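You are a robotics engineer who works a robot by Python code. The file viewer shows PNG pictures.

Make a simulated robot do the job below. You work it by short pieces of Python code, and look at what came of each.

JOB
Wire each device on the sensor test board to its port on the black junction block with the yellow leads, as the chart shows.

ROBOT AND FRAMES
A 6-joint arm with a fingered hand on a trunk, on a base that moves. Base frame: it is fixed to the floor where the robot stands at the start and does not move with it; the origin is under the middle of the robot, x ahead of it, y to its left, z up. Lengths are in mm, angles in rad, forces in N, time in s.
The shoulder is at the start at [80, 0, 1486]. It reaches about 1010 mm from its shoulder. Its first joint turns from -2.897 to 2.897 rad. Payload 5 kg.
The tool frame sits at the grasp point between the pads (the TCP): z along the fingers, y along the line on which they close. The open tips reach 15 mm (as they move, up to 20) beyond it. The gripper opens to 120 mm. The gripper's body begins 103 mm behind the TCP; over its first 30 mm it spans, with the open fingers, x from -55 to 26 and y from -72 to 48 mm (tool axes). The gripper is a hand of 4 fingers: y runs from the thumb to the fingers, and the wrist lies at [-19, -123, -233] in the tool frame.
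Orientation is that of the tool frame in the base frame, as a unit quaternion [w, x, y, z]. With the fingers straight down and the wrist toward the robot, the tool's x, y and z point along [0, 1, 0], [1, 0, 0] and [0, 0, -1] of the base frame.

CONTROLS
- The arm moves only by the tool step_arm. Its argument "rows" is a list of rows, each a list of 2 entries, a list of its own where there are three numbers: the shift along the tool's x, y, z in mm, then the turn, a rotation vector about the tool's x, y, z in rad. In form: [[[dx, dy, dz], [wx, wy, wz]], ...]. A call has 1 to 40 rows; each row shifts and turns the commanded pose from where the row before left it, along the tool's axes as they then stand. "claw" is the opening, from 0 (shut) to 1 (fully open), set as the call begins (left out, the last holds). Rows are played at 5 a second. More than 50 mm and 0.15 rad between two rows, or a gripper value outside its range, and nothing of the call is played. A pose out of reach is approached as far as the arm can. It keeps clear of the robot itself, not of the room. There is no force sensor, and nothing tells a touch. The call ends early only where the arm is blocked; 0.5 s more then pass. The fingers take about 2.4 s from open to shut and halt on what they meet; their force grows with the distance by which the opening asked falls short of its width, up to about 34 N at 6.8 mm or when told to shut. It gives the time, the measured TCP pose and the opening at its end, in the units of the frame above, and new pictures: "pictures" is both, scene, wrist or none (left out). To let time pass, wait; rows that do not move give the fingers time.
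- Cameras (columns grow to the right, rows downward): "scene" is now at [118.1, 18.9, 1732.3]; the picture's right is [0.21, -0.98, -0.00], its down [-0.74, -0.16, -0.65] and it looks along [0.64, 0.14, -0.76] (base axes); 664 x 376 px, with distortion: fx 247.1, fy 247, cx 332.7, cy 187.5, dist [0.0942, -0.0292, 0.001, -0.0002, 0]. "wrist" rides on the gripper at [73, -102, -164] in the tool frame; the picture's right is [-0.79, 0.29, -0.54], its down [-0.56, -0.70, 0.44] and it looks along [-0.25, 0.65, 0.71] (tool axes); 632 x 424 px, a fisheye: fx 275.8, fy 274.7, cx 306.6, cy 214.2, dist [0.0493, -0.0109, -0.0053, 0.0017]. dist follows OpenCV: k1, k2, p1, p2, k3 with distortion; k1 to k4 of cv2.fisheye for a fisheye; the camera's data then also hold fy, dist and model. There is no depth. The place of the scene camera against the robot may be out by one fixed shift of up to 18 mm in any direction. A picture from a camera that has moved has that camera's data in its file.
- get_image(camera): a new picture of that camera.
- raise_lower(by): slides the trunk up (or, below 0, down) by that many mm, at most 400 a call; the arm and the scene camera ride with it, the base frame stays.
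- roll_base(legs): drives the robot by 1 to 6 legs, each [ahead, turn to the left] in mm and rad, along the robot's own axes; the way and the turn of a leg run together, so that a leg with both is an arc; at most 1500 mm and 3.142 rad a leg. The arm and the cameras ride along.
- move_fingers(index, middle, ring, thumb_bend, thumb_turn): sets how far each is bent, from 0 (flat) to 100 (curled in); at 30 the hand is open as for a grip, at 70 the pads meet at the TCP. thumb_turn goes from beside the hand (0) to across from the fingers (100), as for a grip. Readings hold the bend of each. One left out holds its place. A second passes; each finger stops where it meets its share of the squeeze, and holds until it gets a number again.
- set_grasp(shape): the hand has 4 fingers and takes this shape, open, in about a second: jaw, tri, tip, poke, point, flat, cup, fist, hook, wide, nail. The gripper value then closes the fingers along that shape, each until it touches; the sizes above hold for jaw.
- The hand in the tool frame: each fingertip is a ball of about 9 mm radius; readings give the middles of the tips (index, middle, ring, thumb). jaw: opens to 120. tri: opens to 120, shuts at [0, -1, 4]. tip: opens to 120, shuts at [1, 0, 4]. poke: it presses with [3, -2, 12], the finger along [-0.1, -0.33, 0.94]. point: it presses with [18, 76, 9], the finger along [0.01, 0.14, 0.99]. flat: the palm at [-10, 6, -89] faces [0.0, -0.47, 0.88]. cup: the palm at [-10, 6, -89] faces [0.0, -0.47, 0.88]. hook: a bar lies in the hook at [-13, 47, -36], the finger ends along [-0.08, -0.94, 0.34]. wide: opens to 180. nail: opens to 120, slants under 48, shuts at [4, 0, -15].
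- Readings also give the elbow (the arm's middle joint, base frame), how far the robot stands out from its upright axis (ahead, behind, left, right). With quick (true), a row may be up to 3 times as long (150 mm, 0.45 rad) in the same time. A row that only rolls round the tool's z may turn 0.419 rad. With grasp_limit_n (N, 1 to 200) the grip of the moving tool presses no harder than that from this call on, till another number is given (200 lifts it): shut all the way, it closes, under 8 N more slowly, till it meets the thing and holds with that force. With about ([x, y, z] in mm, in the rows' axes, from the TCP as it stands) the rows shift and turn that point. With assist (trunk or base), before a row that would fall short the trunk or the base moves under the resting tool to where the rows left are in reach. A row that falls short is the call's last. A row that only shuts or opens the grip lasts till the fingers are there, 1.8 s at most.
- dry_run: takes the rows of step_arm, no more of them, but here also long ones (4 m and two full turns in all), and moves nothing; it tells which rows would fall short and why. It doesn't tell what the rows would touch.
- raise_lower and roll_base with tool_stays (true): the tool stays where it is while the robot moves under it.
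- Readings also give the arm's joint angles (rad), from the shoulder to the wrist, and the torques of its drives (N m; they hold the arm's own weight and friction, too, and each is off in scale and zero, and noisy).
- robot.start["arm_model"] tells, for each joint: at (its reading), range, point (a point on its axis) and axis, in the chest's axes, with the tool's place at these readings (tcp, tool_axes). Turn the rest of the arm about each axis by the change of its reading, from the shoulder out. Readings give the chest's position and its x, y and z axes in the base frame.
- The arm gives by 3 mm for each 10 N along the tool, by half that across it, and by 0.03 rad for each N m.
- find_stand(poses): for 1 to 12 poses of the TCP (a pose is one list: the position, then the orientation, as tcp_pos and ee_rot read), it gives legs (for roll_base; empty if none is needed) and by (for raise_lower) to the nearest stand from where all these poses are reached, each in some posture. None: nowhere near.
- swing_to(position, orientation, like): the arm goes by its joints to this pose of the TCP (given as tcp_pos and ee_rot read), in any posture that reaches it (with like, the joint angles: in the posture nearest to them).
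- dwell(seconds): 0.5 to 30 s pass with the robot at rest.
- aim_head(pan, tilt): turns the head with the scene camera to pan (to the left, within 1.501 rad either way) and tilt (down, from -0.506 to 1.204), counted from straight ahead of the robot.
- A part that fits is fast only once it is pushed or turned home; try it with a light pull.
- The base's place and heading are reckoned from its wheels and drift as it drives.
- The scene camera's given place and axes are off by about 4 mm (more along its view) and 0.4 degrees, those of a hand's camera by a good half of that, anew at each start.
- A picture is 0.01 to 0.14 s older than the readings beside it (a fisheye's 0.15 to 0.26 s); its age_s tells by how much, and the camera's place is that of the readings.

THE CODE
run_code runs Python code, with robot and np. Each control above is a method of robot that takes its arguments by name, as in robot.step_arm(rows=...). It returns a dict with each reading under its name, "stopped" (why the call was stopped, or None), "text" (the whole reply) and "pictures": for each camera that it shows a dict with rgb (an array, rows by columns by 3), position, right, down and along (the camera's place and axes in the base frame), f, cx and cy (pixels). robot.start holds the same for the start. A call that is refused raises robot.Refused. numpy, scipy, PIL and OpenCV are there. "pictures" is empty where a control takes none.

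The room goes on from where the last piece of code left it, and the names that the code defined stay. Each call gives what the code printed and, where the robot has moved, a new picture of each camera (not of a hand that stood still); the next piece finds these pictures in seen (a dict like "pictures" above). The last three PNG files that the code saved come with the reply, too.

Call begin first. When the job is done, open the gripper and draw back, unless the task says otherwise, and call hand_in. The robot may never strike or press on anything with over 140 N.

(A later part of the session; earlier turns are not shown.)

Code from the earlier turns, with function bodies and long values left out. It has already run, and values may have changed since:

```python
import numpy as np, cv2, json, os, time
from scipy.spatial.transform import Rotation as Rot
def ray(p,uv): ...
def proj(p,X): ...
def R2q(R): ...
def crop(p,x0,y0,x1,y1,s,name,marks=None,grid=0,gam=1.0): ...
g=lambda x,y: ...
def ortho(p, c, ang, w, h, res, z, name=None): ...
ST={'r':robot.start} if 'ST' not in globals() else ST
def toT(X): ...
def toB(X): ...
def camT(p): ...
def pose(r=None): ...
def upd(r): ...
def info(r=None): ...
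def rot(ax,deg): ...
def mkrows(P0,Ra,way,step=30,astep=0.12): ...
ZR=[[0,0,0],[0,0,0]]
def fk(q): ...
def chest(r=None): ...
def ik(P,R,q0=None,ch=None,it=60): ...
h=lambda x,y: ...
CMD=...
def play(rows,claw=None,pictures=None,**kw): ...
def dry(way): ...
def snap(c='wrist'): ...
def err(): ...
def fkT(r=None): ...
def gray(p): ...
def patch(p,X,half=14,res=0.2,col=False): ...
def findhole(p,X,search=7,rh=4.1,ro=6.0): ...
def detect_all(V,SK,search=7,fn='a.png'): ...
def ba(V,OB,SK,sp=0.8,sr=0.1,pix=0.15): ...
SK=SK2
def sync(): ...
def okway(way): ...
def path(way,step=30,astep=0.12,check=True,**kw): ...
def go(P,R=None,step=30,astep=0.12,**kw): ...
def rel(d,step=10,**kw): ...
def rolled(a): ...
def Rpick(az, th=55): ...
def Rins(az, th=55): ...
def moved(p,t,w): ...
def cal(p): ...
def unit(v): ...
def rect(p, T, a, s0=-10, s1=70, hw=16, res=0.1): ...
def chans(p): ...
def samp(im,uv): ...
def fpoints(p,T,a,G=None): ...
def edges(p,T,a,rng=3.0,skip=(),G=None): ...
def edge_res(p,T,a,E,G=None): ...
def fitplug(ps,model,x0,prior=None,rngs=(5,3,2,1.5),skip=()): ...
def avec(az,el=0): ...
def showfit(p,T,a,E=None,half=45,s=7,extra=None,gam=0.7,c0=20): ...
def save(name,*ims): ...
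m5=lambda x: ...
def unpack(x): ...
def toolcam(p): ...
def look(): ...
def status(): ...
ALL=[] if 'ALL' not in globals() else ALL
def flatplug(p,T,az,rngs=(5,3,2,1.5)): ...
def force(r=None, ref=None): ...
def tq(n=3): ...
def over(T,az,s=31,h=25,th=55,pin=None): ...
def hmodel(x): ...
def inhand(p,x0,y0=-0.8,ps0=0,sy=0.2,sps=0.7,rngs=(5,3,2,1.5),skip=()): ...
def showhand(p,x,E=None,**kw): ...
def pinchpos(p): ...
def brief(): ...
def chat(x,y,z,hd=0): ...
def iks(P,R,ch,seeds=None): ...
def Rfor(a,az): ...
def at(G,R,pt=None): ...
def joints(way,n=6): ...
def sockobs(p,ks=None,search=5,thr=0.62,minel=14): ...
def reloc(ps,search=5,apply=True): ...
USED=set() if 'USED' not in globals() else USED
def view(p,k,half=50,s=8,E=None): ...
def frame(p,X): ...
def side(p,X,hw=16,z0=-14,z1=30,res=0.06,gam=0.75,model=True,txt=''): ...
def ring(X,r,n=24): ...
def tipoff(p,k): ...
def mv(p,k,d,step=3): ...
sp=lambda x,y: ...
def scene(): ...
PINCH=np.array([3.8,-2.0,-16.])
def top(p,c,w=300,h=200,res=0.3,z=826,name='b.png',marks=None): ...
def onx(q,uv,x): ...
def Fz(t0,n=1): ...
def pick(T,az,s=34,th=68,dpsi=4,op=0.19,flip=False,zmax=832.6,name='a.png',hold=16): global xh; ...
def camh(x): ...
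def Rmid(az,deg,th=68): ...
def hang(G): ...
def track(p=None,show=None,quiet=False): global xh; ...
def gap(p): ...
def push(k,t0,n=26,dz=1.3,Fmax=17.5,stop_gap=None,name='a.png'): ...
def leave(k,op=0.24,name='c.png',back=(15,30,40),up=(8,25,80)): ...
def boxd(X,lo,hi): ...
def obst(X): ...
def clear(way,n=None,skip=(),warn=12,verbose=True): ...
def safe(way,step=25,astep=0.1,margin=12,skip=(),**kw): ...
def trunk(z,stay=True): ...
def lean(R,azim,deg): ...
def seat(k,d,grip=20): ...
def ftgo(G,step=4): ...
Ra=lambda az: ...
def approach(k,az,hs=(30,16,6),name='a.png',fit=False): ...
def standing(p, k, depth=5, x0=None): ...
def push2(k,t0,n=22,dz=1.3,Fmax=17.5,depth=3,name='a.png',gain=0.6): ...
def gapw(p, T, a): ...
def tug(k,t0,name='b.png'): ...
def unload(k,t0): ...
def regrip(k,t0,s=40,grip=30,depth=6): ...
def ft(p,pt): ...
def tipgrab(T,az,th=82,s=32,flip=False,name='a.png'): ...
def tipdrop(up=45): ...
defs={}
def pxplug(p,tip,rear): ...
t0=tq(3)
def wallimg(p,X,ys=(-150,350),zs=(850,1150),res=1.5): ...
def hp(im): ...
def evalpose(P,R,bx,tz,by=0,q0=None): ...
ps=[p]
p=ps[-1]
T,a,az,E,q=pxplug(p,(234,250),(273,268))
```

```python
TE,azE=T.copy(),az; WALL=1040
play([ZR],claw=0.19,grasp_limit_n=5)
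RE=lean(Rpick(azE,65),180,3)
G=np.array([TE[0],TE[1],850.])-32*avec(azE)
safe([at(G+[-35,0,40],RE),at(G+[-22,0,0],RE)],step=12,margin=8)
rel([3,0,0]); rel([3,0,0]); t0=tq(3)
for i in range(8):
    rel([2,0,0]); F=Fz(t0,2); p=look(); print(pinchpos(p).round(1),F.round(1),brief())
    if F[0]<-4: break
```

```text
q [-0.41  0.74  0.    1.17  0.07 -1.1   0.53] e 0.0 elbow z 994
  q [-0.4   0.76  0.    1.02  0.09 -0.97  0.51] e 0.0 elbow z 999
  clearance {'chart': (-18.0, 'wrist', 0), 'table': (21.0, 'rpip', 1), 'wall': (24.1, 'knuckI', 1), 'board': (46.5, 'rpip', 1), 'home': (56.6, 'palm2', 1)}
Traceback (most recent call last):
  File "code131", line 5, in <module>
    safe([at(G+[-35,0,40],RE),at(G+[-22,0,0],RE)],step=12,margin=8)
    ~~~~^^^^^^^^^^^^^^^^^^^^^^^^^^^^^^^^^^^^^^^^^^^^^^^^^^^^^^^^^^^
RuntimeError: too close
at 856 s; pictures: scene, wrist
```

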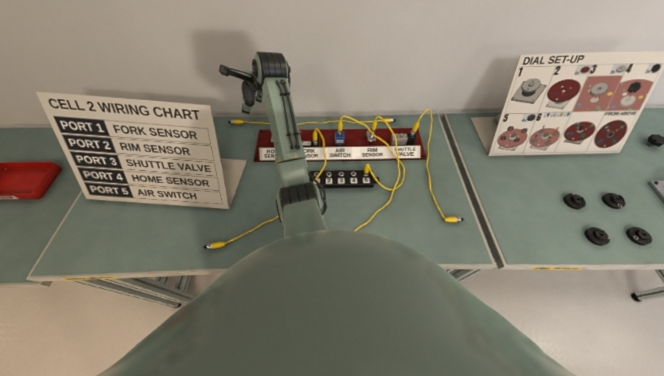

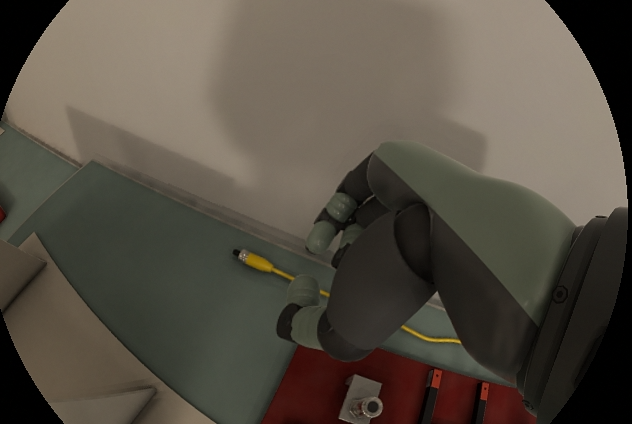

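```python
src='''
def obst(X):
    d={'table':boxd(X,(420,-1600,780),(1030,1900,823)),'wall':WALL-X[0],'board':boxd(X,(785,-328,0),(950,278,830)),'strip':boxd(X,(805,-306,0),(835,255,856)),'block':boxd(X,(680,-134,0),(732,76,851)),
       'dial':boxd(X,(840,-1000,0),(1030,-540,1090))}
    n=np.array([-0.838,0,0.545]); u=np.array([0.545,0,0.838]); Y=X-np.array([601,0,825])
    d['chart']=min(boxd(np.array([Y@u,Y[1],Y@n]),(-5,308,-10),(314,775,4)),boxd(X,(600,295,0),(795,770,830)),max(boxd(X,(600,345,0),(792,770,1060)),Y@n))
    for k in SK:
        top=SK[k][2]+(46 if k in USED else 0); r=10 if k[0]=='p' else 16
        d[k]=boxd(X,(SK[k][0]-r,SK[k][1]-r,0),(SK[k][0]+r,SK[k][1]+r,top))
    return d
'''
exec(src); open('lib24.py','w').write(src)
s=scene(); print(proj(s,np.array([[768,315,1084.],[601,313,825]])))
save('a.png',cv2.resize(s['rgb'][70:240,150:330],None,fx=4,fy=4,interpolation=cv2.INTER_CUBIC))
print(clear([at(G+[-30,-25,40],RE),at(G+[-22,0,0],RE),at(G,RE)]))
```

```text
[[208.318 102.07 ]
 [230.994 208.716]]
  q [-0.37  0.73  0.    1.19  0.1  -1.12  0.49] e 0.0 elbow z 990
  q [-0.4   0.76  0.    1.02  0.09 -0.97  0.51] e 0.0 elbow z 999
  q [-0.39  0.83  0.    0.87  0.1  -0.9   0.48] e 0.0 elbow z 1023
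  clearance {'wall': (2.1, 'knuckI', 2), 'chart': (18.5, 'cam', 0), 'table': (21.0, 'rpip', 2), 'board': (46.5, 'rpip', 1), 'home': (56.1, 'palm2', 1)}
2.1
at 856 s; pictures: a.png
```

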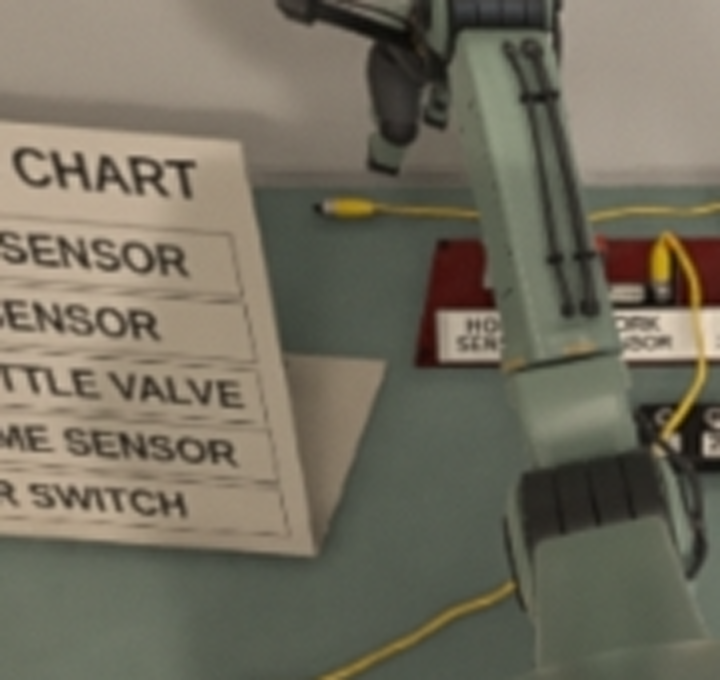

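```python
safe([at(G+[-24,-25,40],RE),at(G+[-22,0,0],RE)],step=12,margin=8)
rel([3,0,0]); rel([3,0,0]); t0=tq(3)
for i in range(8):
    rel([2,0,0]); F=Fz(t0,2); p=look(); print(pinchpos(p).round(1),F.round(1),brief())
    if F[0]<-4: break
s=scene(); save('a.png',cv2.resize(s['rgb'][30:200,150:330],None,fx=4,fy=4,interpolation=cv2.INTER_CUBIC))
```

```text
q [-0.37  0.74  0.    1.16  0.11 -1.11  0.48] e 0.0 elbow z 994
  q [-0.4   0.76  0.    1.02  0.09 -0.97  0.51] e 0.0 elbow z 999
  clearance {'chart': (19.4, 'wrist', 1), 'table': (21.0, 'rpip', 1), 'wall': (24.1, 'knuckI', 1), 'board': (46.5, 'rpip', 1), 'home': (56.6, 'palm2', 1)}
[964.5 365.5 850.7] [-0.1  0.1  0.3] open 22.4 idx [3.2, 20.9, -13.9] thumb [3.5, -21.0, -16.6]
[965.5 366.7 850. ] [ 0.4  0.2 -0.3] open 22.4 idx [3.2, 20.9, -13.9] thumb [3.5, -21.0, -16.6]
[967.3 367.2 849.5] [ 0.4  0.2 -0.2] open 22.4 idx [3.2, 20.9, -13.9] thumb [3.5, -21.0, -16.6]
[968.2 366.2 850. ] [-0.2  0.   0.2] open 22.4 idx [3.2, 20.9, -13.9] thumb [3.5, -21.0, -16.6]
[971.6 367.6 849.8] [ 0.2  0.3 -0.3] open 22.4 idx [3.2, 20.9, -13.9] thumb [3.5, -21.0, -16.6]
[973.  366.  851.3] [-0.1 -0.1  0.1] open 22.4 idx [3.2, 20.9, -13.9] thumb [3.5, -21.0, -16.6]
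[973.8 366.  850.5] [-4.2 -0.1  1. ] open 21.9 idx [4.6, 20.3, -13.3] thumb [3.5, -21.0, -16.6]
at 869 s; pictures: scene, wrist, a.png
```

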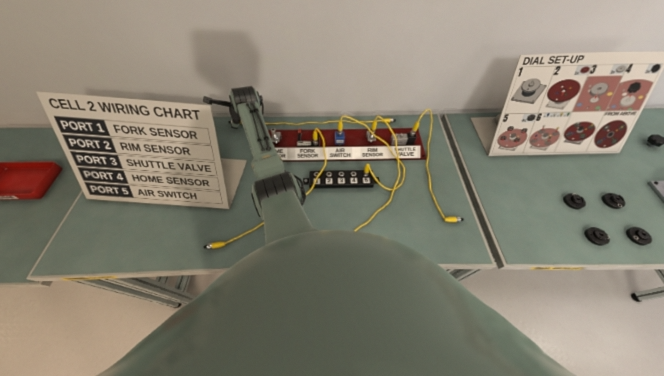

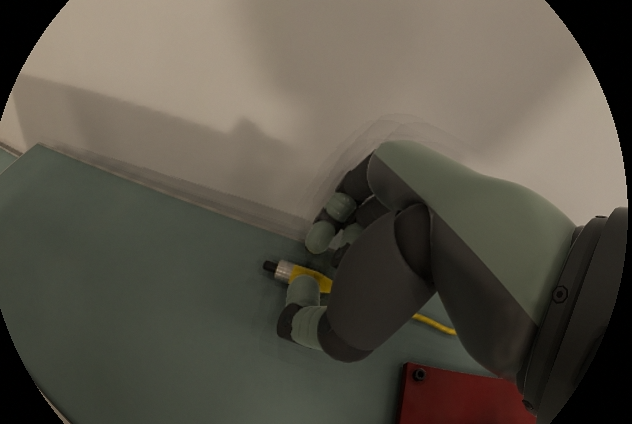

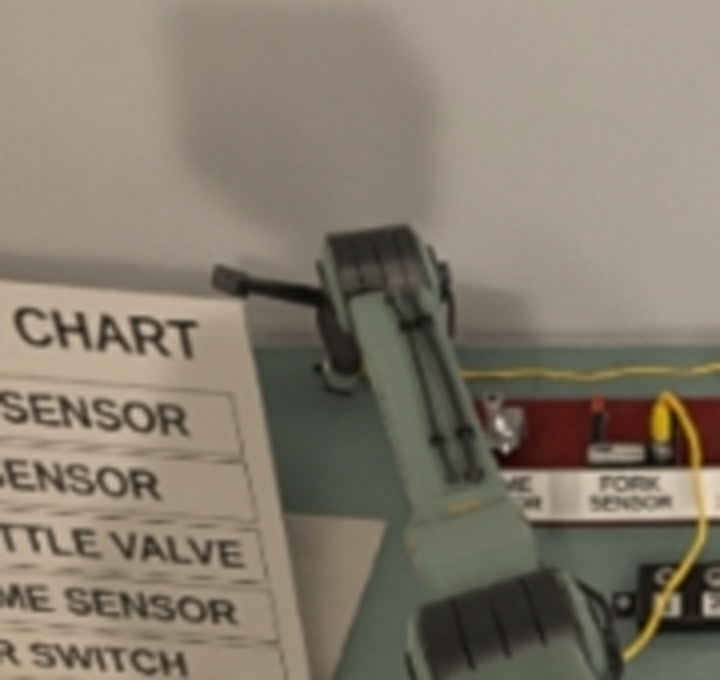

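```python
rel([-6,0,0]); WALL=1036
Gc=CMD[0]+CMD[1]@PINCH
RE=lean(Rpick(azE,65),180,5.5)
go(*at(Gc,RE),check=False); p=look(); print(pinchpos(p))
T,a,az,E,q=flatplug(p,TE,azE); print(T,az,q)
rel([973-pinchpos(p)[0],0,0],step=2); p=look(); print(pinchpos(p),Fz(t0,2),brief())
rel([0,0,841-pinchpos(p)[2]],step=4); t0=tq(3)
for i in range(9):
    rel([0,0,-1.4]); F=Fz(t0,2); p=look(); print(pinchpos(p).round(1),F.round(1),brief())
    if F[2]>1.7 or np.linalg.norm(F)>4.5: break
save('a.png',showfit(p,T,a,half=50,s=6))
```

```text
[967.533 366.224 850.857]
[974.503 398.904 829.6  ] 91.16311783709746 (64, 0.2)
[974.338 366.801 849.081] [-0.196 -0.14  -0.044] open 23.1 idx [4.7, 20.8, -13.6] thumb [3.5, -21.0, -16.6]
[975.  365.7 839.5] [-0.  -0.1 -0.2] open 23.0 idx [4.7, 20.8, -13.6] thumb [3.5, -21.0, -16.6]
[975.1 366.4 838.5] [ 0.7  0.3 -0.7] open 23.0 idx [4.7, 20.8, -13.6] thumb [3.5, -21.0, -16.6]
[975.3 366.6 836.8] [-0.2 -0.3  0.2] open 23.0 idx [4.7, 20.8, -13.6] thumb [3.5, -21.0, -16.6]
[975.6 366.5 836.4] [ 0.4  0.2 -0.4] open 23.0 idx [4.7, 20.8, -13.6] thumb [3.5, -21.0, -16.6]
[975.3 367.2 834.4] [-0.2 -0.1  0.3] open 23.0 idx [4.7, 20.8, -13.6] thumb [3.5, -21.0, -16.6]
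[974.9 366.6 832.8] [ 0.9  0.5 -0.4] open 23.0 idx [4.7, 20.8, -13.6] thumb [3.5, -21.0, -16.6]
[974.9 366.5 832.7] [1.  0.5 0.8] open 23.0 idx [4.7, 20.8, -13.6] thumb [3.5, -21.0, -16.6]
[974.9 366.2 832.7] [1.1 0.7 2.5] open 22.7 idx [4.7, 20.8, -13.6] thumb [3.5, -21.0, -16.6]
at 882 s; pictures: scene, wrist, a.png
```

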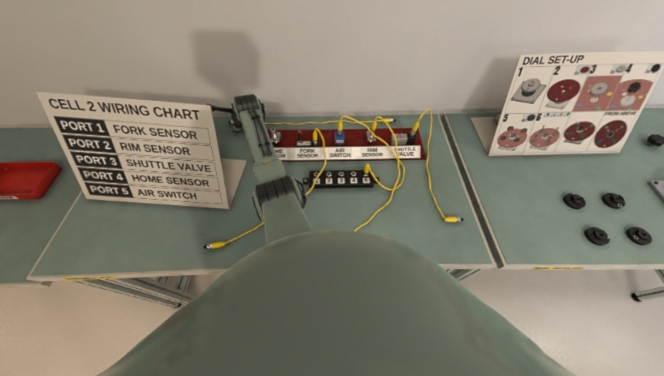

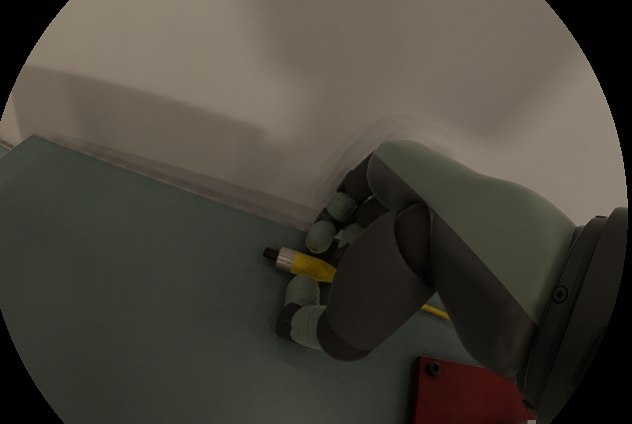

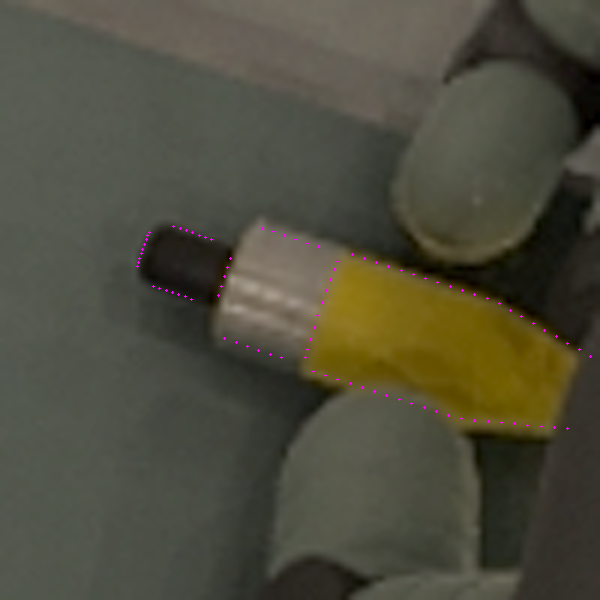

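```python
rel([0,0,0.4]); play([ZR]*8,claw=0.0,grasp_limit_n=5); print(brief())
rel([-3,0,5],step=6); print(brief())
if ST['r']['opening']>4:
    rel([-12,-15,1],step=8)
    xh=np.array([32,1,-3.5,65,-3.]); p,E=track(); p,E=track(p,show='a.png')
```

```text
open 8.4 idx [4.6, 10.9, -14.5] thumb [2.4, -17.1, -17.1]
open 8.1 idx [4.9, 11.2, -14.3] thumb [2.4, -17.1, -17.1]
hand [32.274  3.873 -3.946 64.128 -3.34 ] (62, 0.13) tip [955.99  383.812 832.753] axis [-0.068  0.997 -0.02 ] camh 31 open 7.4 idx [4.9, 11.2, -14.3] thumb [3.7, -16.8, -15.4]
hand [32.285  3.92  -3.927 64.221 -3.401] (62, 0.15) tip [955.973 383.827 832.756] axis [-0.069  0.997 -0.019] camh 30 open 7.4 idx [4.9, 11.2, -14.3] thumb [3.7, -16.8, -15.4]
at 887 s; pictures: scene, wrist, a.png
```

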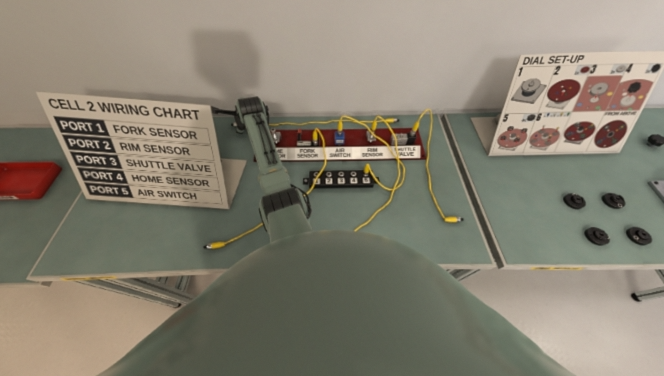

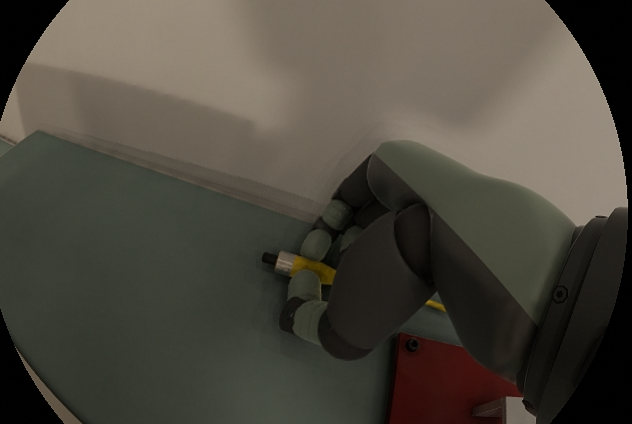

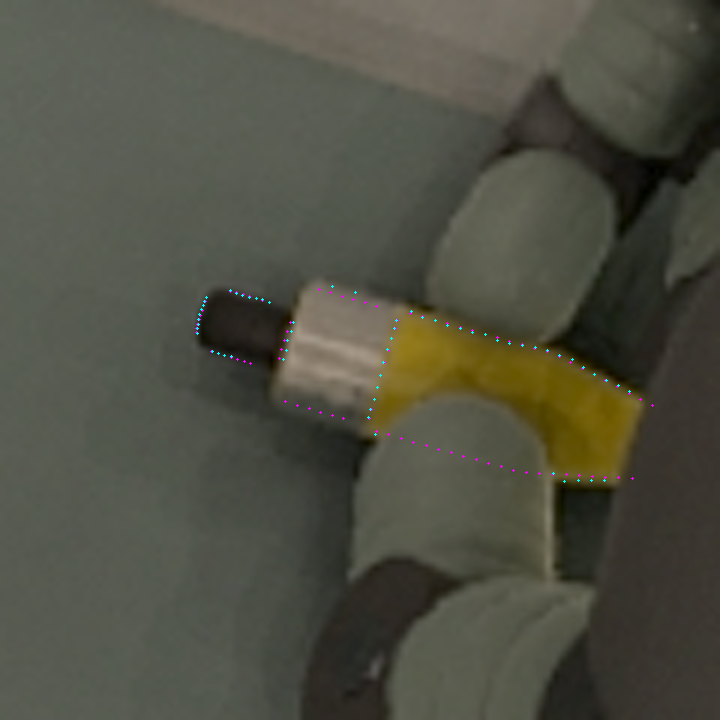

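```python
rel([0,0,-3]); play([ZR]*3,claw=0.19); rel([0,0,18],step=8); robot.dwell(seconds=1.5)
p=look(); T,a,az,E,q=flatplug(p,(956,384),93,rngs=(7,5,3,2,1.5)); print(T,az,q); save('a.png',showfit(p,T,a,E,half=60,s=5))
G=np.array([T[0],T[1],848.])-32*avec(az)
clear([at(G,Rpick(az+3,65)),at(G-[0,0,17],Rpick(az+3,65))])
```

```text
[956.257 383.386 829.6  ] 94.53697455232268 (62, 0.21)
  q [-0.34  0.82  0.    0.91  0.24 -1.01  0.31] e 0.0 elbow z 1018
  q [-0.34  0.82  0.    0.87  0.25 -0.96  0.29] e 0.0 elbow z 1017
  clearance {'table': (0.4, 'rpip', 1), 'wall': (8.6, 'knuckR', 0), 'chart': (31.9, 'cam', 0), 'home': (33.8, 'flange', 1), 'board': (34.1, 'palm', 1)}
at 892 s; pictures: scene, wrist, a.png
```

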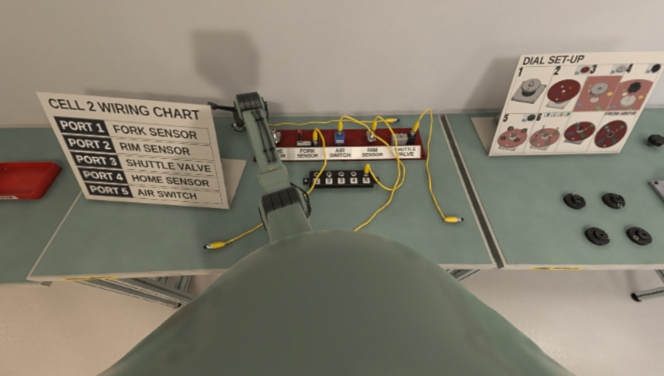

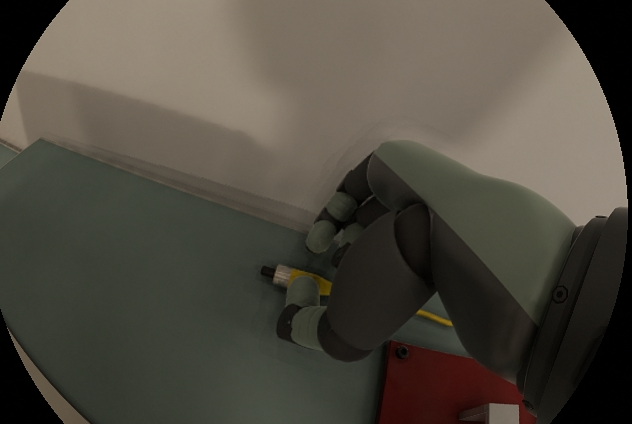

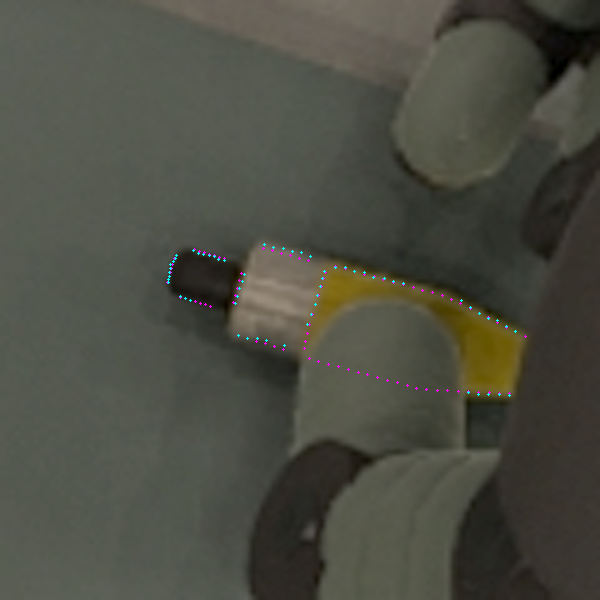

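```python
TE,azE=T.copy(),az
x0=np.array([34.7,2.1,-3.5,68,-1.3]); T0,a0=hmodel(x0)
for bx,tz in ((150,1400),(150,1486),(0,1340),(0,1400)):
    for azi in (125,135,145,160):
        print('home',bx,tz,azi,*evalpose(*at(SK['home']+[0,0,-10],Rfor(a0,azi),T0),bx,tz,q0=[-0.4,0.5,0,1.3,-0.8,-0.8,-0.3]))
print()
for G,R,tz in (((935,300,930),Rmid(97,10,65),1268),((920,200,1100),Rmid(100,55,65),1268),((920,190,1200),Rfor(a0,100),1268),((920,190,1420),Rfor(a0,100),1486),((720,190,1420),Rfor(a0,100),1486),((620,280,1380),Rfor(a0,100),1486),((640,120,1100),Rmid(102,65,68),1486),((700,200,860),Rpick(104,68),1486),((700,200,860),Rpick(104,68),1400)):
    print(G,tz,*evalpose(*at(G,R,T0),150,tz,q0=[-0.4,0.5,0,1.3,-0.5,-1.2,-0.3]))
```

```text
home 150 1400 125 [-0.61  0.34  0.    1.34 -1.13 -0.95 -0.1 ] 0.0 [ 371.   97. 1029.] {'chart': (-6, 'wristA'), 'home': (30, 'thumbIP')}
home 150 1400 135 [-0.56  0.25  0.    1.46 -0.98 -0.78 -0.29] 0.0 [ 349.   74. 1016.] {'chart': (24, 'flange'), 'home': (29, 'thumbIP')}
home 150 1400 145 [-0.49  0.19  0.    1.55 -0.73 -0.61 -0.56] 0.0 [ 332.   54. 1008.] {'home': (28, 'thumbIP'), 'chart': (44, 'palm2')}
home 150 1400 160 [-0.36  0.14  0.    1.61 -0.05 -0.47 -1.26] 0.0 [ 319.   34. 1003.] {'home': (28, 'thumbIP')}
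home 150 1486 125 [-0.61  0.37  0.    1.03 -1.33 -0.86  0.23] 0.001 [ 381.  105. 1121.] {'chart': (-6, 'wristA'), 'home': (30, 'thumbIP')}
home 150 1486 135 [-0.56  0.28  0.    1.17 -1.25 -0.66  0.07] 0.0 [ 357.   79. 1105.] {'chart': (24, 'flange'), 'home': (29, 'thumbIP')}
home 150 1486 145 [-0.49  0.21  0.    1.27 -1.08 -0.45 -0.15] 0.0 [ 338.   57. 1096.] {'home': (28, 'thumbIP'), 'chart': (44, 'palm2')}
home 150 1486 160 [-0.36  0.15  0.    1.34 -0.11 -0.22 -1.2 ] 0.0 [ 324.   36. 1090.] {'home': (28, 'thumbIP')}
home 0 1340 125 [-0.47  0.74  0.    0.84 -1.15 -0.79 -0.05] 0.0 [ 349.  137. 1065.] {'chart': (-6, 'wristA'), 'home': (30, 'thumbIP')}
home 0 1340 135 [-0.43  0.63  0.    1.03 -0.93 -0.64 -0.33] 0.001 [ 328.  113. 1035.] {'chart': (24, 'flange'), 'home': (29, 'thumbIP')}
home 0 1340 145 [-0.37  0.57  0.    1.14 -0.59 -0.52 -0.7 ] 0.0 [ 315.   91. 1018.] {'home': (28, 'thumbIP'), 'chart': (44, 'palm2')}
home 0 1340 160 [-0.27  0.53  0.    1.21  0.15 -0.46 -1.46] 0.001 [ 309.   63. 1008.] {'home': (28, 'thumbIP')}
home 0 1400 125 [-0.47  0.81  0.    0.51 -1.42 -0.72  0.31] 0.0 [ 367.  147. 1149.] {'chart': (-6, 'wristA'), 'home': (30, 'thumbIP')}
home 0 1400 135 [-0.43  0.66  0.    0.8  -1.19 -0.54 -0.01] 0.0 [ 336.  116. 1103.] {'chart': (24, 'flange'), 'home': (29, 'thumbIP')}
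home 0 1400 145 [-0.37  0.58  0.    0.94 -0.85 -0.38 -0.41] 0.0 [ 319.   93. 1082.] {'home': (28, 'thumbIP'), 'chart': (44, 'palm2')}
home 0 1400 160 [-0.27  0.53  0.    1.03  0.23 -0.29 -1.56] 0.0 [ 312.   64. 1069.] {'home': (28, 'thumbIP')}

(935, 300, 930) 1268 [-0.28  0.77  0.    1.32  0.11 -1.41  0.27] 0.0 [ 530.   86. 1004.] {'wall': (27, 'knuckR'), 'chart': (42, 'cam')}
(920, 200, 1100) 1268 [-0.42  1.02  0.    1.43 -0.58 -1.8  -0.27] 0.0 [ 567.  148. 1090.] {}
(920, 190, 1200) 1268 [-0.59  1.1   0.    1.26 -1.18 -1.6  -0.57] 0.0 [ 546.  212. 1119.] {}
(920, 190, 1420) 1486 [-0.59  1.11  0.    1.26 -1.18 -1.6  -0.58] 0.0 [ 547.  213. 1339.] {}
(720, 190, 1420) 1486 [-0.82  0.87  0.    1.91 -1.43 -1.83 -0.93] 0.0 [ 459.  245. 1252.] {}
(620, 280, 1380) 1486 [-1.09  0.8   0.    1.87 -1.64 -1.93 -0.82] 0.0 [ 378.  283. 1230.] {}
(640, 120, 1100) 1486 [-0.67  0.11  0.    2.28 -0.88 -1.79 -0.29] 0.0 [ 294.   50. 1085.] {}
(700, 200, 860) 1486 [-0.1   0.03  0.    1.58  0.47 -1.02 -0.14] 0.0 [ 279.    5. 1080.] {'strip': (33, 'knuckR'), 'table': (34, 'rpip'), 'board': (40, 'rpip')}
(700, 200, 860) 1400 [-0.1   0.04  0.    1.82  0.42 -1.25 -0.02] 0.0 [283.   5. 995.] {'strip': (33, 'knuckR'), 'table': (34, 'rpip'), 'board': (40, 'rpip')}
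at 892 s; pictures: none, as the robot has not moved
```

```python
pick(TE,azE,s=32,th=65,dpsi=3)
```

```text
plug [957.103 383.268 829.6  ] 94.66755537602899 (70, 0.19) [ -0.593   0.633 -17.702]
touch 5 [ 1.11  -0.406  2.072] contact z 830.3 [959.482 350.906 830.694] open 23.6 idx [3.8, 20.7, -15.3] thumb [2.9, -21.2, -16.9]
hand [31.753  4.509 -3.598 65.309 -3.985] (65, 0.23) tip [951.776 382.556 832.696] axis [-0.197  0.98   0.004] camh 26 open 6.8 idx [5.6, 11.6, -14.3] thumb [2.5, -16.6, -15.8]
hand [31.759  4.545 -3.569 65.354 -4.039] (65, 0.24) tip [951.775 382.564 832.685] axis [-0.198  0.98   0.005] camh 25 open 6.8 idx [5.6, 11.6, -14.3] thumb [2.5, -16.6, -15.8]
at 905 s; pictures: scene, wrist, a.png
```

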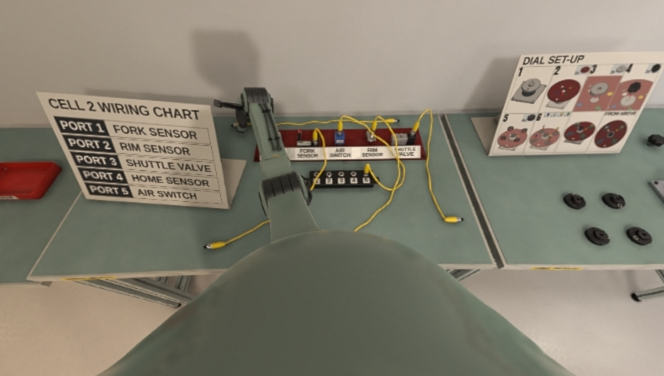

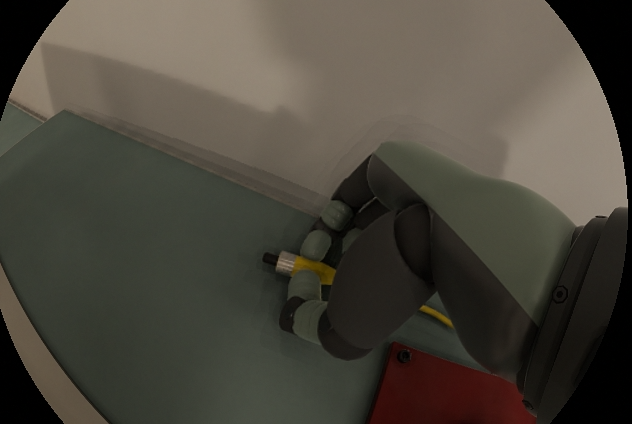

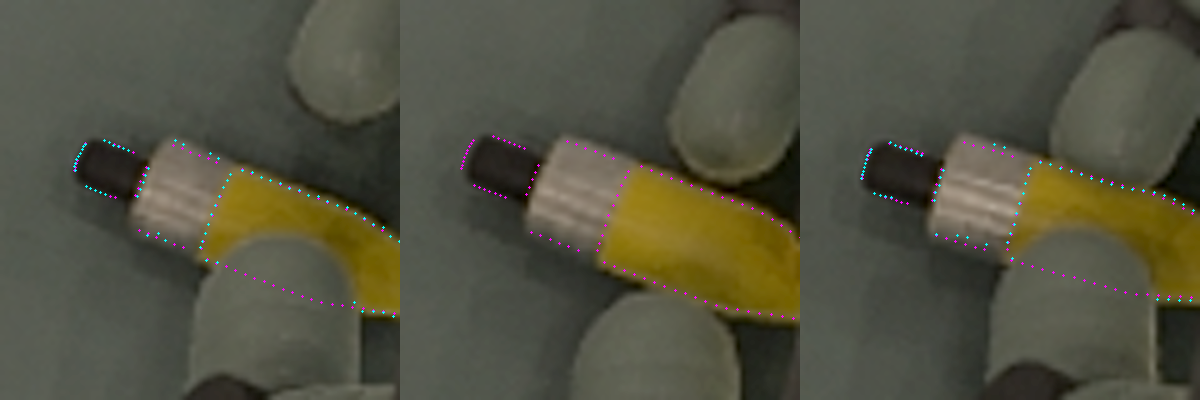

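```python
rel([0,0,-4]); play([ZR]*3,claw=0.19,grasp_limit_n=5); rel([0,0,16],step=8); robot.dwell(seconds=1.5)
p=look(); T,a,az,E,q=flatplug(p,(953,383),98,rngs=(7,5,3,2,1.5)); print(T,az,q)
src='''
def pick2(T,az,s=34,th=65,dpsi=2,op=0.19,zmax=832.6,name='a.png',hold=16,press=3.0,Rf=None):
    global xh
    play([ZR],claw=op,grasp_limit_n=5)
    Rf=Rf or (lambda az:Rpick(az+dpsi,th))
    G=np.array([T[0],T[1],848.])-s*avec(az)
    go(*at(G,Rf(az)),step=12)
    ds=[]
    p=look(); T,a,az,E,q=flatplug(p,T,az); d=T-s*avec(az)-pinchpos(p); print('plug',T,az,q,d)
    ims=[showfit(p,T,a,E,half=40,s=5)]
    if q[0]<30 or np.hypot(d[0],d[1])>8: save(name,*ims); raise RuntimeError('check the plug fit')
    dR=Rf(az)@p['R'].T
    if np.degrees(np.linalg.norm(Rot.from_matrix(dR).as_rotvec()))<0.8: dR=np.eye(3)
    Rn=dR@CMD[1]; G=CMD[0]+CMD[1]@PINCH+[d[0],d[1],0]
    go(*at(G,Rn),step=4,check=False); rel([0,0,837.5-pinchpos(p)[2]],step=4); t0=tq(3); zs=[]
    for i in range(10):
        rel([0,0,-1.4]); F=force(ref=t0); zs.append(pinchpos(look())[2]-CMD[0][2])
        if F[2]>press-0.7:
            F=Fz(t0,3)
            if F[2]>press-0.5: break
    p=ALL[-1]; zc=CMD[0][2]+np.mean(zs[:-2] or zs)+F[2]/2.2; print('touch',i,F,'contact z',round(zc,1),pinchpos(p),brief()); ims.append(showfit(p,T,a,half=40,s=5))
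    if zc>zmax: save(name,*ims); raise RuntimeError('touched too high')
    play([ZR]*6,claw=0.0); p=look(); print('shut',force(ref=t0),brief()); ims.append(showfit(p,T,a,half=40,s=5))
    rel([0,0,9],step=9); p=look(); print('lift',brief()); ims.append(showfit(p,T+[0,0,7],a,half=40,s=5))
    if ST['r']['opening']<4: save(name,*ims); raise RuntimeError('empty '+brief())
    play([ZR]*4,claw=0.0,grasp_limit_n=hold)
    xh=np.array([s,1,-3.5,th,dpsi-3]); p,E=track(quiet=True); p,E=track(p); ims.append(showhand(p,xh,E,half=40,s=5))
    save(name,*ims[1:])
'''
exec(src); open('lib25.py','w').write(src)
pick2(T,az,s=34,dpsi=0)
```

```text
[954.731 382.372 829.6  ] 100.0670881319758 (65, 0.16)
plug [954.826 382.671 829.6  ] 100.02274627010335 (71, 0.19) [ -2.441   0.027 -17.765]
touch 5 [-0.143  0.749  2.938] contact z 829.9 [959.004 348.253 830.336] open 23.3 idx [3.7, 20.5, -16.0] thumb [3.4, -21.8, -17.0]
shut [-0.941  0.439  2.456] open 10.4 idx [4.8, 12.3, -15.1] thumb [3.5, -16.6, -17.5]
lift open 9.0 idx [4.8, 13.4, -14.8] thumb [3.8, -18.2, -15.9]
hand [34.428  1.109 -3.456 62.976 -2.634] (72, 0.2) tip [949.629 381.638 835.572] axis [-0.216  0.976 -0.037] camh 37 open 8.4 idx [5.7, 11.6, -14.8] thumb [3.3, -16.2, -17.3]
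at 921 s; pictures: scene, wrist, a.png
```

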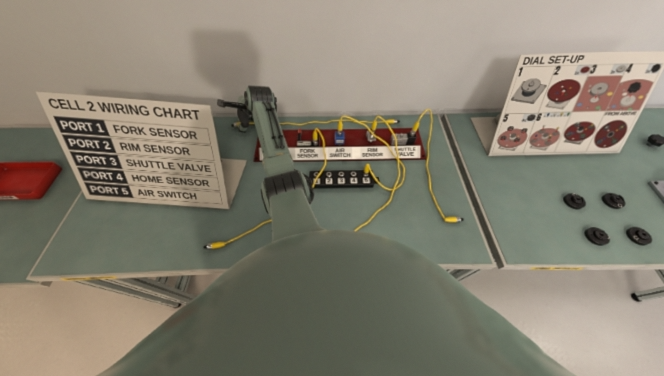

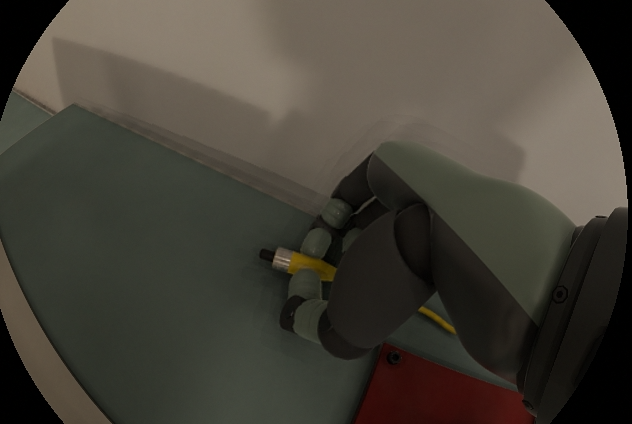

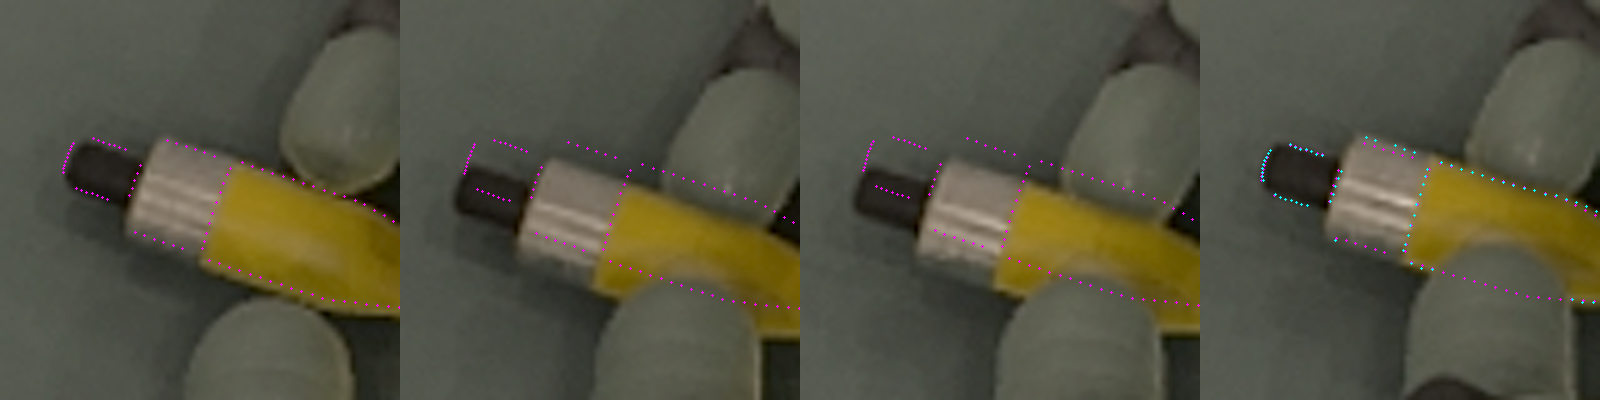

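```python
Th,ah=hmodel(xh); th_=xh[3]
w=[at((942,330,900),Rmid(97,5,th_),Th),at((930,230,1050),Rmid(98,45,th_),Th),at((930,190,1190),Rfor(ah,98),Th)]
safe(w,step=25,astep=0.11,margin=0); track()
trunk(1486,stay=False); p,E=track(); s=scene(); R0=CMD[1].copy()
save('a.png',cv2.resize(s['rgb'][0:220,150:480],None,fx=3,fy=3,interpolation=cv2.INTER_CUBIC))
```

```text
q [-0.29  0.77  0.    1.19  0.21 -1.25  0.3 ] e 0.0 elbow z 1003
  q [-0.38  0.99  0.    1.37 -0.4  -1.74 -0.06] e 0.0 elbow z 1076
  q [-0.57  1.14  0.    1.19 -1.13 -1.61 -0.46] e 0.0 elbow z 1132
  clearance {'wall': (10.8, 'knuckR', 0), 'table': (30.8, 'rpip', 0), 'chart': (40.7, 'cam', 1), 'home': (44.1, 'palm2', 0), 'board': (45.1, 'rpip', 0)}
hand [34.95   3.229 -3.135 72.601 -2.96 ] (67, 0.2) tip [ 928.8    194.415 1188.07 ] axis [-0.03   0.17  -0.985] camh 10 open 7.6 idx [5.7, 11.6, -14.8] thumb [3.7, -15.3, -17.0]
trunk 1482.4
hand [34.955  3.128 -3.193 73.12  -2.6  ] (67, 0.19) tip [ 928.45   193.682 1403.614] axis [-0.026  0.18  -0.983] camh 9 open 7.6 idx [5.7, 11.6, -14.8] thumb [3.7, -15.3, -17.0]
at 930 s; pictures: scene, wrist, a.png
```

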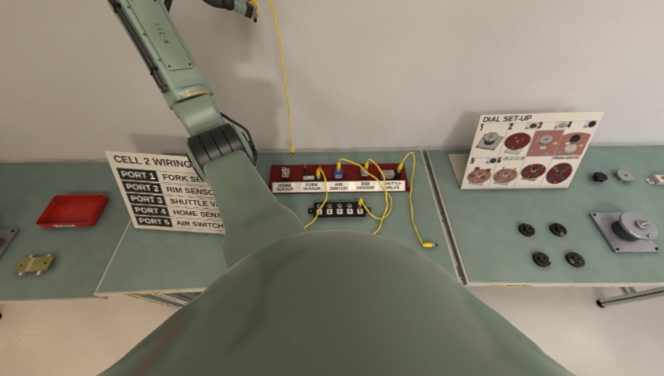

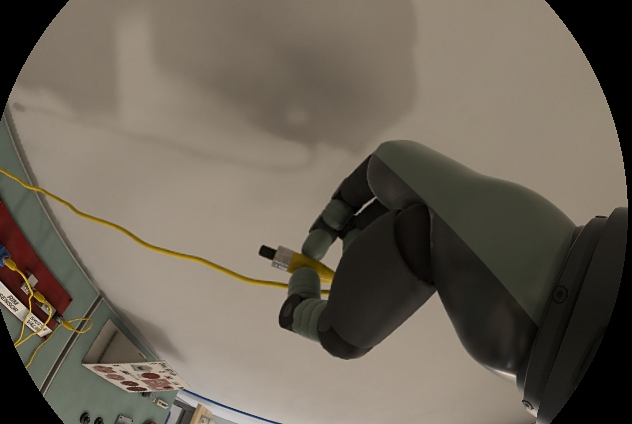

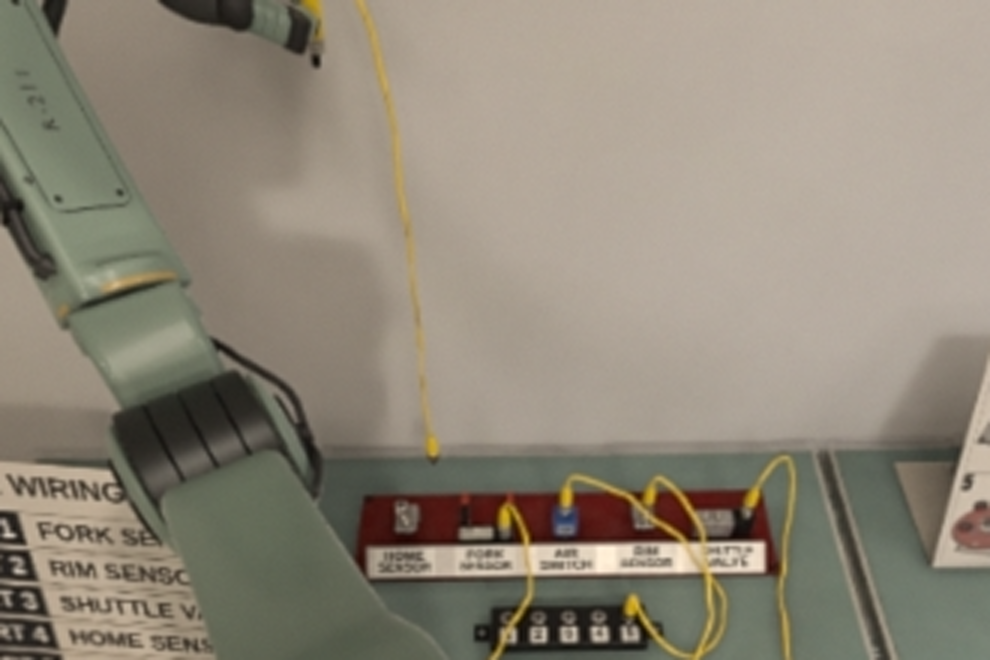

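```python
rel([0,0,38],step=20)
r=robot.roll_base(legs=[[-150,0]]); upd(r); sync(); print(r['stopped'],chest()[0])
Th,ah=hmodel(xh); R0=CMD[1].copy()
safe([at((680,230,1420),R0,Th),at((605,280,1385),R0,Th)],step=20,margin=0); p,E=track(); s=scene()
save('a.png',cv2.resize(s['rgb'][20:260,120:450],None,fx=3,fy=3,interpolation=cv2.INTER_CUBIC))
```

```text
None [  -3.025    1.335 1481.5  ]
  q [-0.71  1.05  0.    1.48 -1.26 -1.77 -0.62] e 0.0 elbow z 1312
  q [-0.86  0.95  0.    1.58 -1.38 -1.85 -0.6 ] e 0.0 elbow z 1277
  clearance {}
hand [34.655  2.814 -3.731 74.034 -2.731] (67, 0.19) tip [ 605.289  280.319 1384.837] axis [-0.027  0.188 -0.982] camh 6 open 8.0 idx [5.1, 10.7, -14.8] thumb [4.2, -15.7, -17.4]
at 940 s; pictures: scene, wrist, a.png
```

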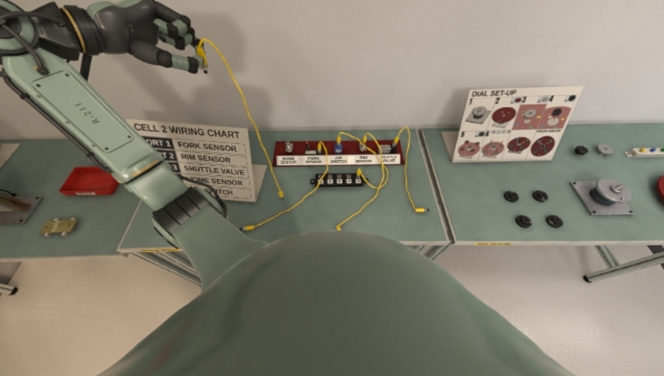

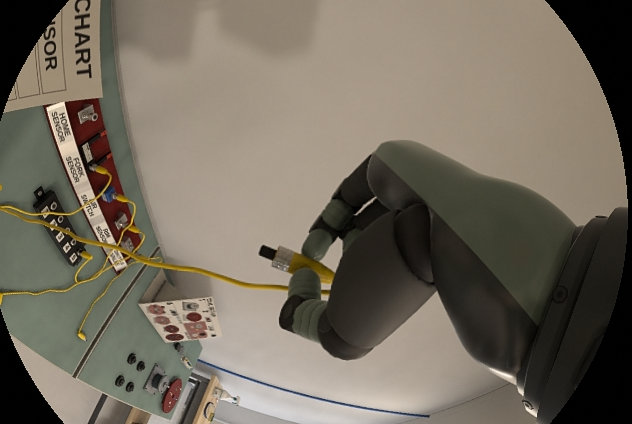

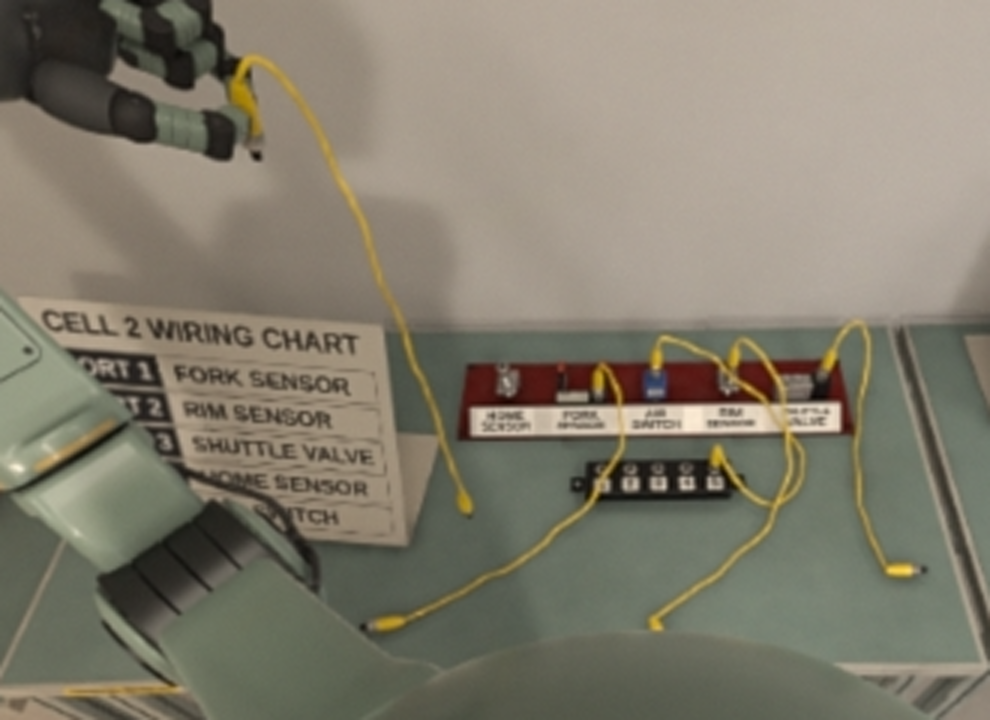

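```python
w=[at((600,300,1338),R0,Th),at((603,265,1308),R0,Th),at((615,190,1272),R0,Th),at((650,140,1200),R0,Th)]
safe(w,step=14,astep=0.1,margin=0); p,E=track()
s=scene(); top(s,(680,100),w=900,h=540,res=1.1,z=826)
```

```text
q [-0.89  0.89  0.    1.55 -1.37 -1.85 -0.49] e 0.0 elbow z 1253
  q [-0.85  0.79  0.    1.65 -1.34 -1.83 -0.51] e 0.0 elbow z 1222
  q [-0.73  0.65  0.    1.81 -1.26 -1.76 -0.55] e 0.0 elbow z 1180
  q [-0.62  0.53  0.    1.78 -1.16 -1.63 -0.43] e 0.0 elbow z 1149
  clearance {}
hand [35.127  2.919 -3.769 73.9   -1.209] (68, 0.18) tip [ 651.241  139.558 1197.493] axis [-0.     0.187 -0.982] camh 9 open 7.6 idx [5.1, 10.7, -14.8] thumb [3.9, -15.9, -15.8]
at 949 s; pictures: scene, wrist, b.png
```

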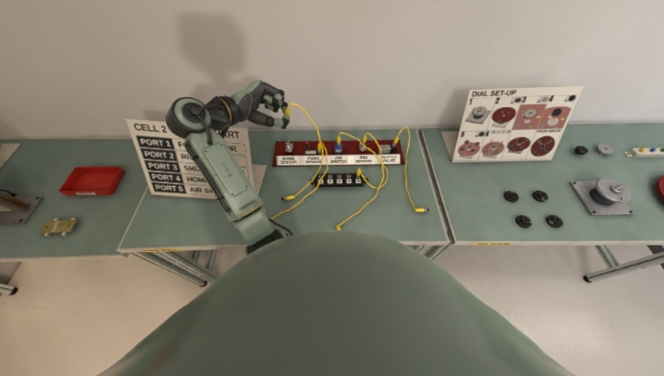

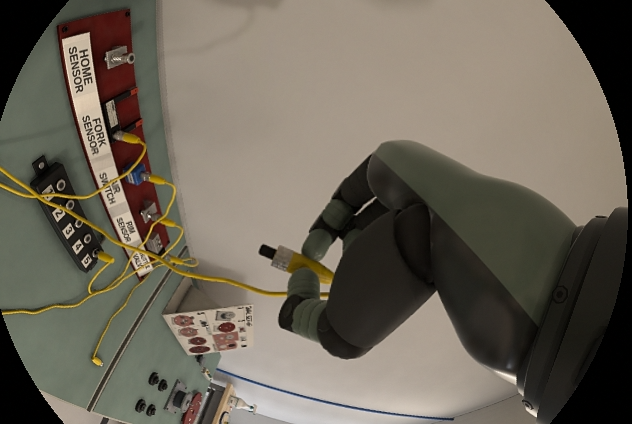

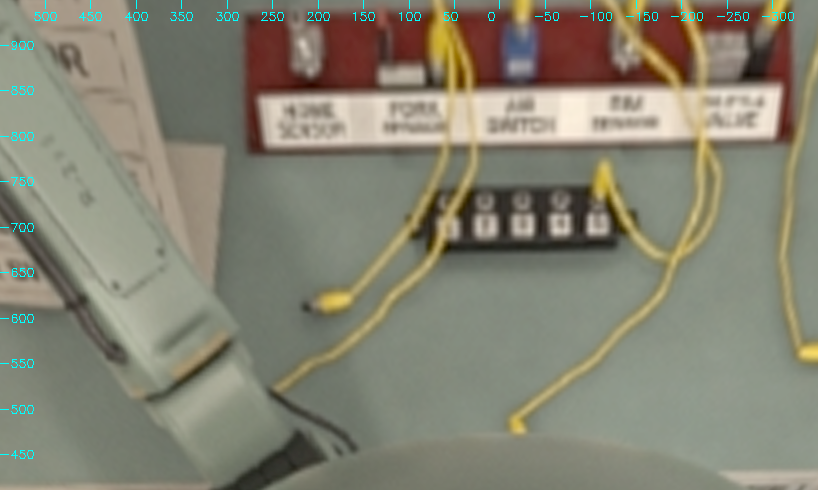

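```python
ps=[p]; xg=xh.copy(); Th,ah=hmodel(xh)
trunk(1390,stay=False); ps.append(look())
safe([at((740,150,1060),Rfor(ah,125),Th)],step=20,margin=8); ps.append(look())
safe([at((830,190,1010),Rfor(ah,142),Th)],step=20,margin=8); ps.append(look())
print(SK['home']); reloc(ps,search=6); print(SK['home'])
for q_ in ps: print({k_:v[2].round(1) for k_,v in sockobs(q_,['home','p1','p2','p3','p4']).items()})
p,E=track(ps[-1],show='a.png')
clear([at(SK['home']+[0,0,50],Rfor(ah,142),Th),at(SK['home']+[0,0,-10],Rfor(ah,142),Th)],skip=('home',))
```

```text
trunk 1391.0
  q [-0.51  0.41  0.    1.71 -0.92 -1.07 -0.61] e 0.0 elbow z 1032
  clearance {}
  q [-0.4   0.49  0.    1.42 -0.65 -0.67 -0.75] e 0.0 elbow z 1049
  clearance {'chart': (21.6, 'palm', 0)}
[863.067 202.302 901.551]
reloc [-3.468  2.658 -1.166  0.005] [['p1', 'p2', 'p3', 'p4', 'home'], ['p1', 'p2', 'p3'], ['p1', 'p2'], ['home']] res 0.21
[859.578 204.966 900.385]
{'home': array([-0.6,  0.2,  0. ]), 'p1': array([-0.6,  0.4,  0. ]), 'p2': array([-0.2,  1. ,  0. ]), 'p3': array([-1. ,  0.4,  0. ]), 'p4': array([-0.8,  0.8,  0. ])}
{'home': array([-1.4,  1.2,  0. ]), 'p1': array([-0.6,  1.6,  0. ]), 'p2': array([-0.4,  2. ,  0. ]), 'p3': array([-0.8,  1.6,  0. ]), 'p4': array([-1. ,  2.2,  0. ])}
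{'home': array([-2.2,  0.6,  0. ]), 'p1': array([-1.2,  1.2,  0. ]), 'p2': array([-1.4,  1.4,  0. ]), 'p3': array([-1.4,  1.4,  0. ]), 'p4': array([-1.4,  1.6,  0. ])}
{'home': array([-0.8, -0.6,  0. ])}
hand [35.002  3.641 -2.782 75.049 -1.293] (67, 0.19) tip [ 829.589  191.521 1011.183] axis [-0.013  0.012 -1.   ] camh 6 open 7.0 idx [5.0, 10.9, -15.8] thumb [3.8, -14.1, -16.9]
  q [-0.41  0.56  0.    1.12 -0.9  -0.51 -0.46] e 0.0 elbow z 1067
  q [-0.41  0.58  0.    0.91 -1.23 -0.42 -0.09] e 0.001 elbow z 1072
  clearance {'chart': (17.6, 'palm', 0), 'table': (55.4, 'cam', 1)}
at 955 s; pictures: scene, wrist, a.png
```

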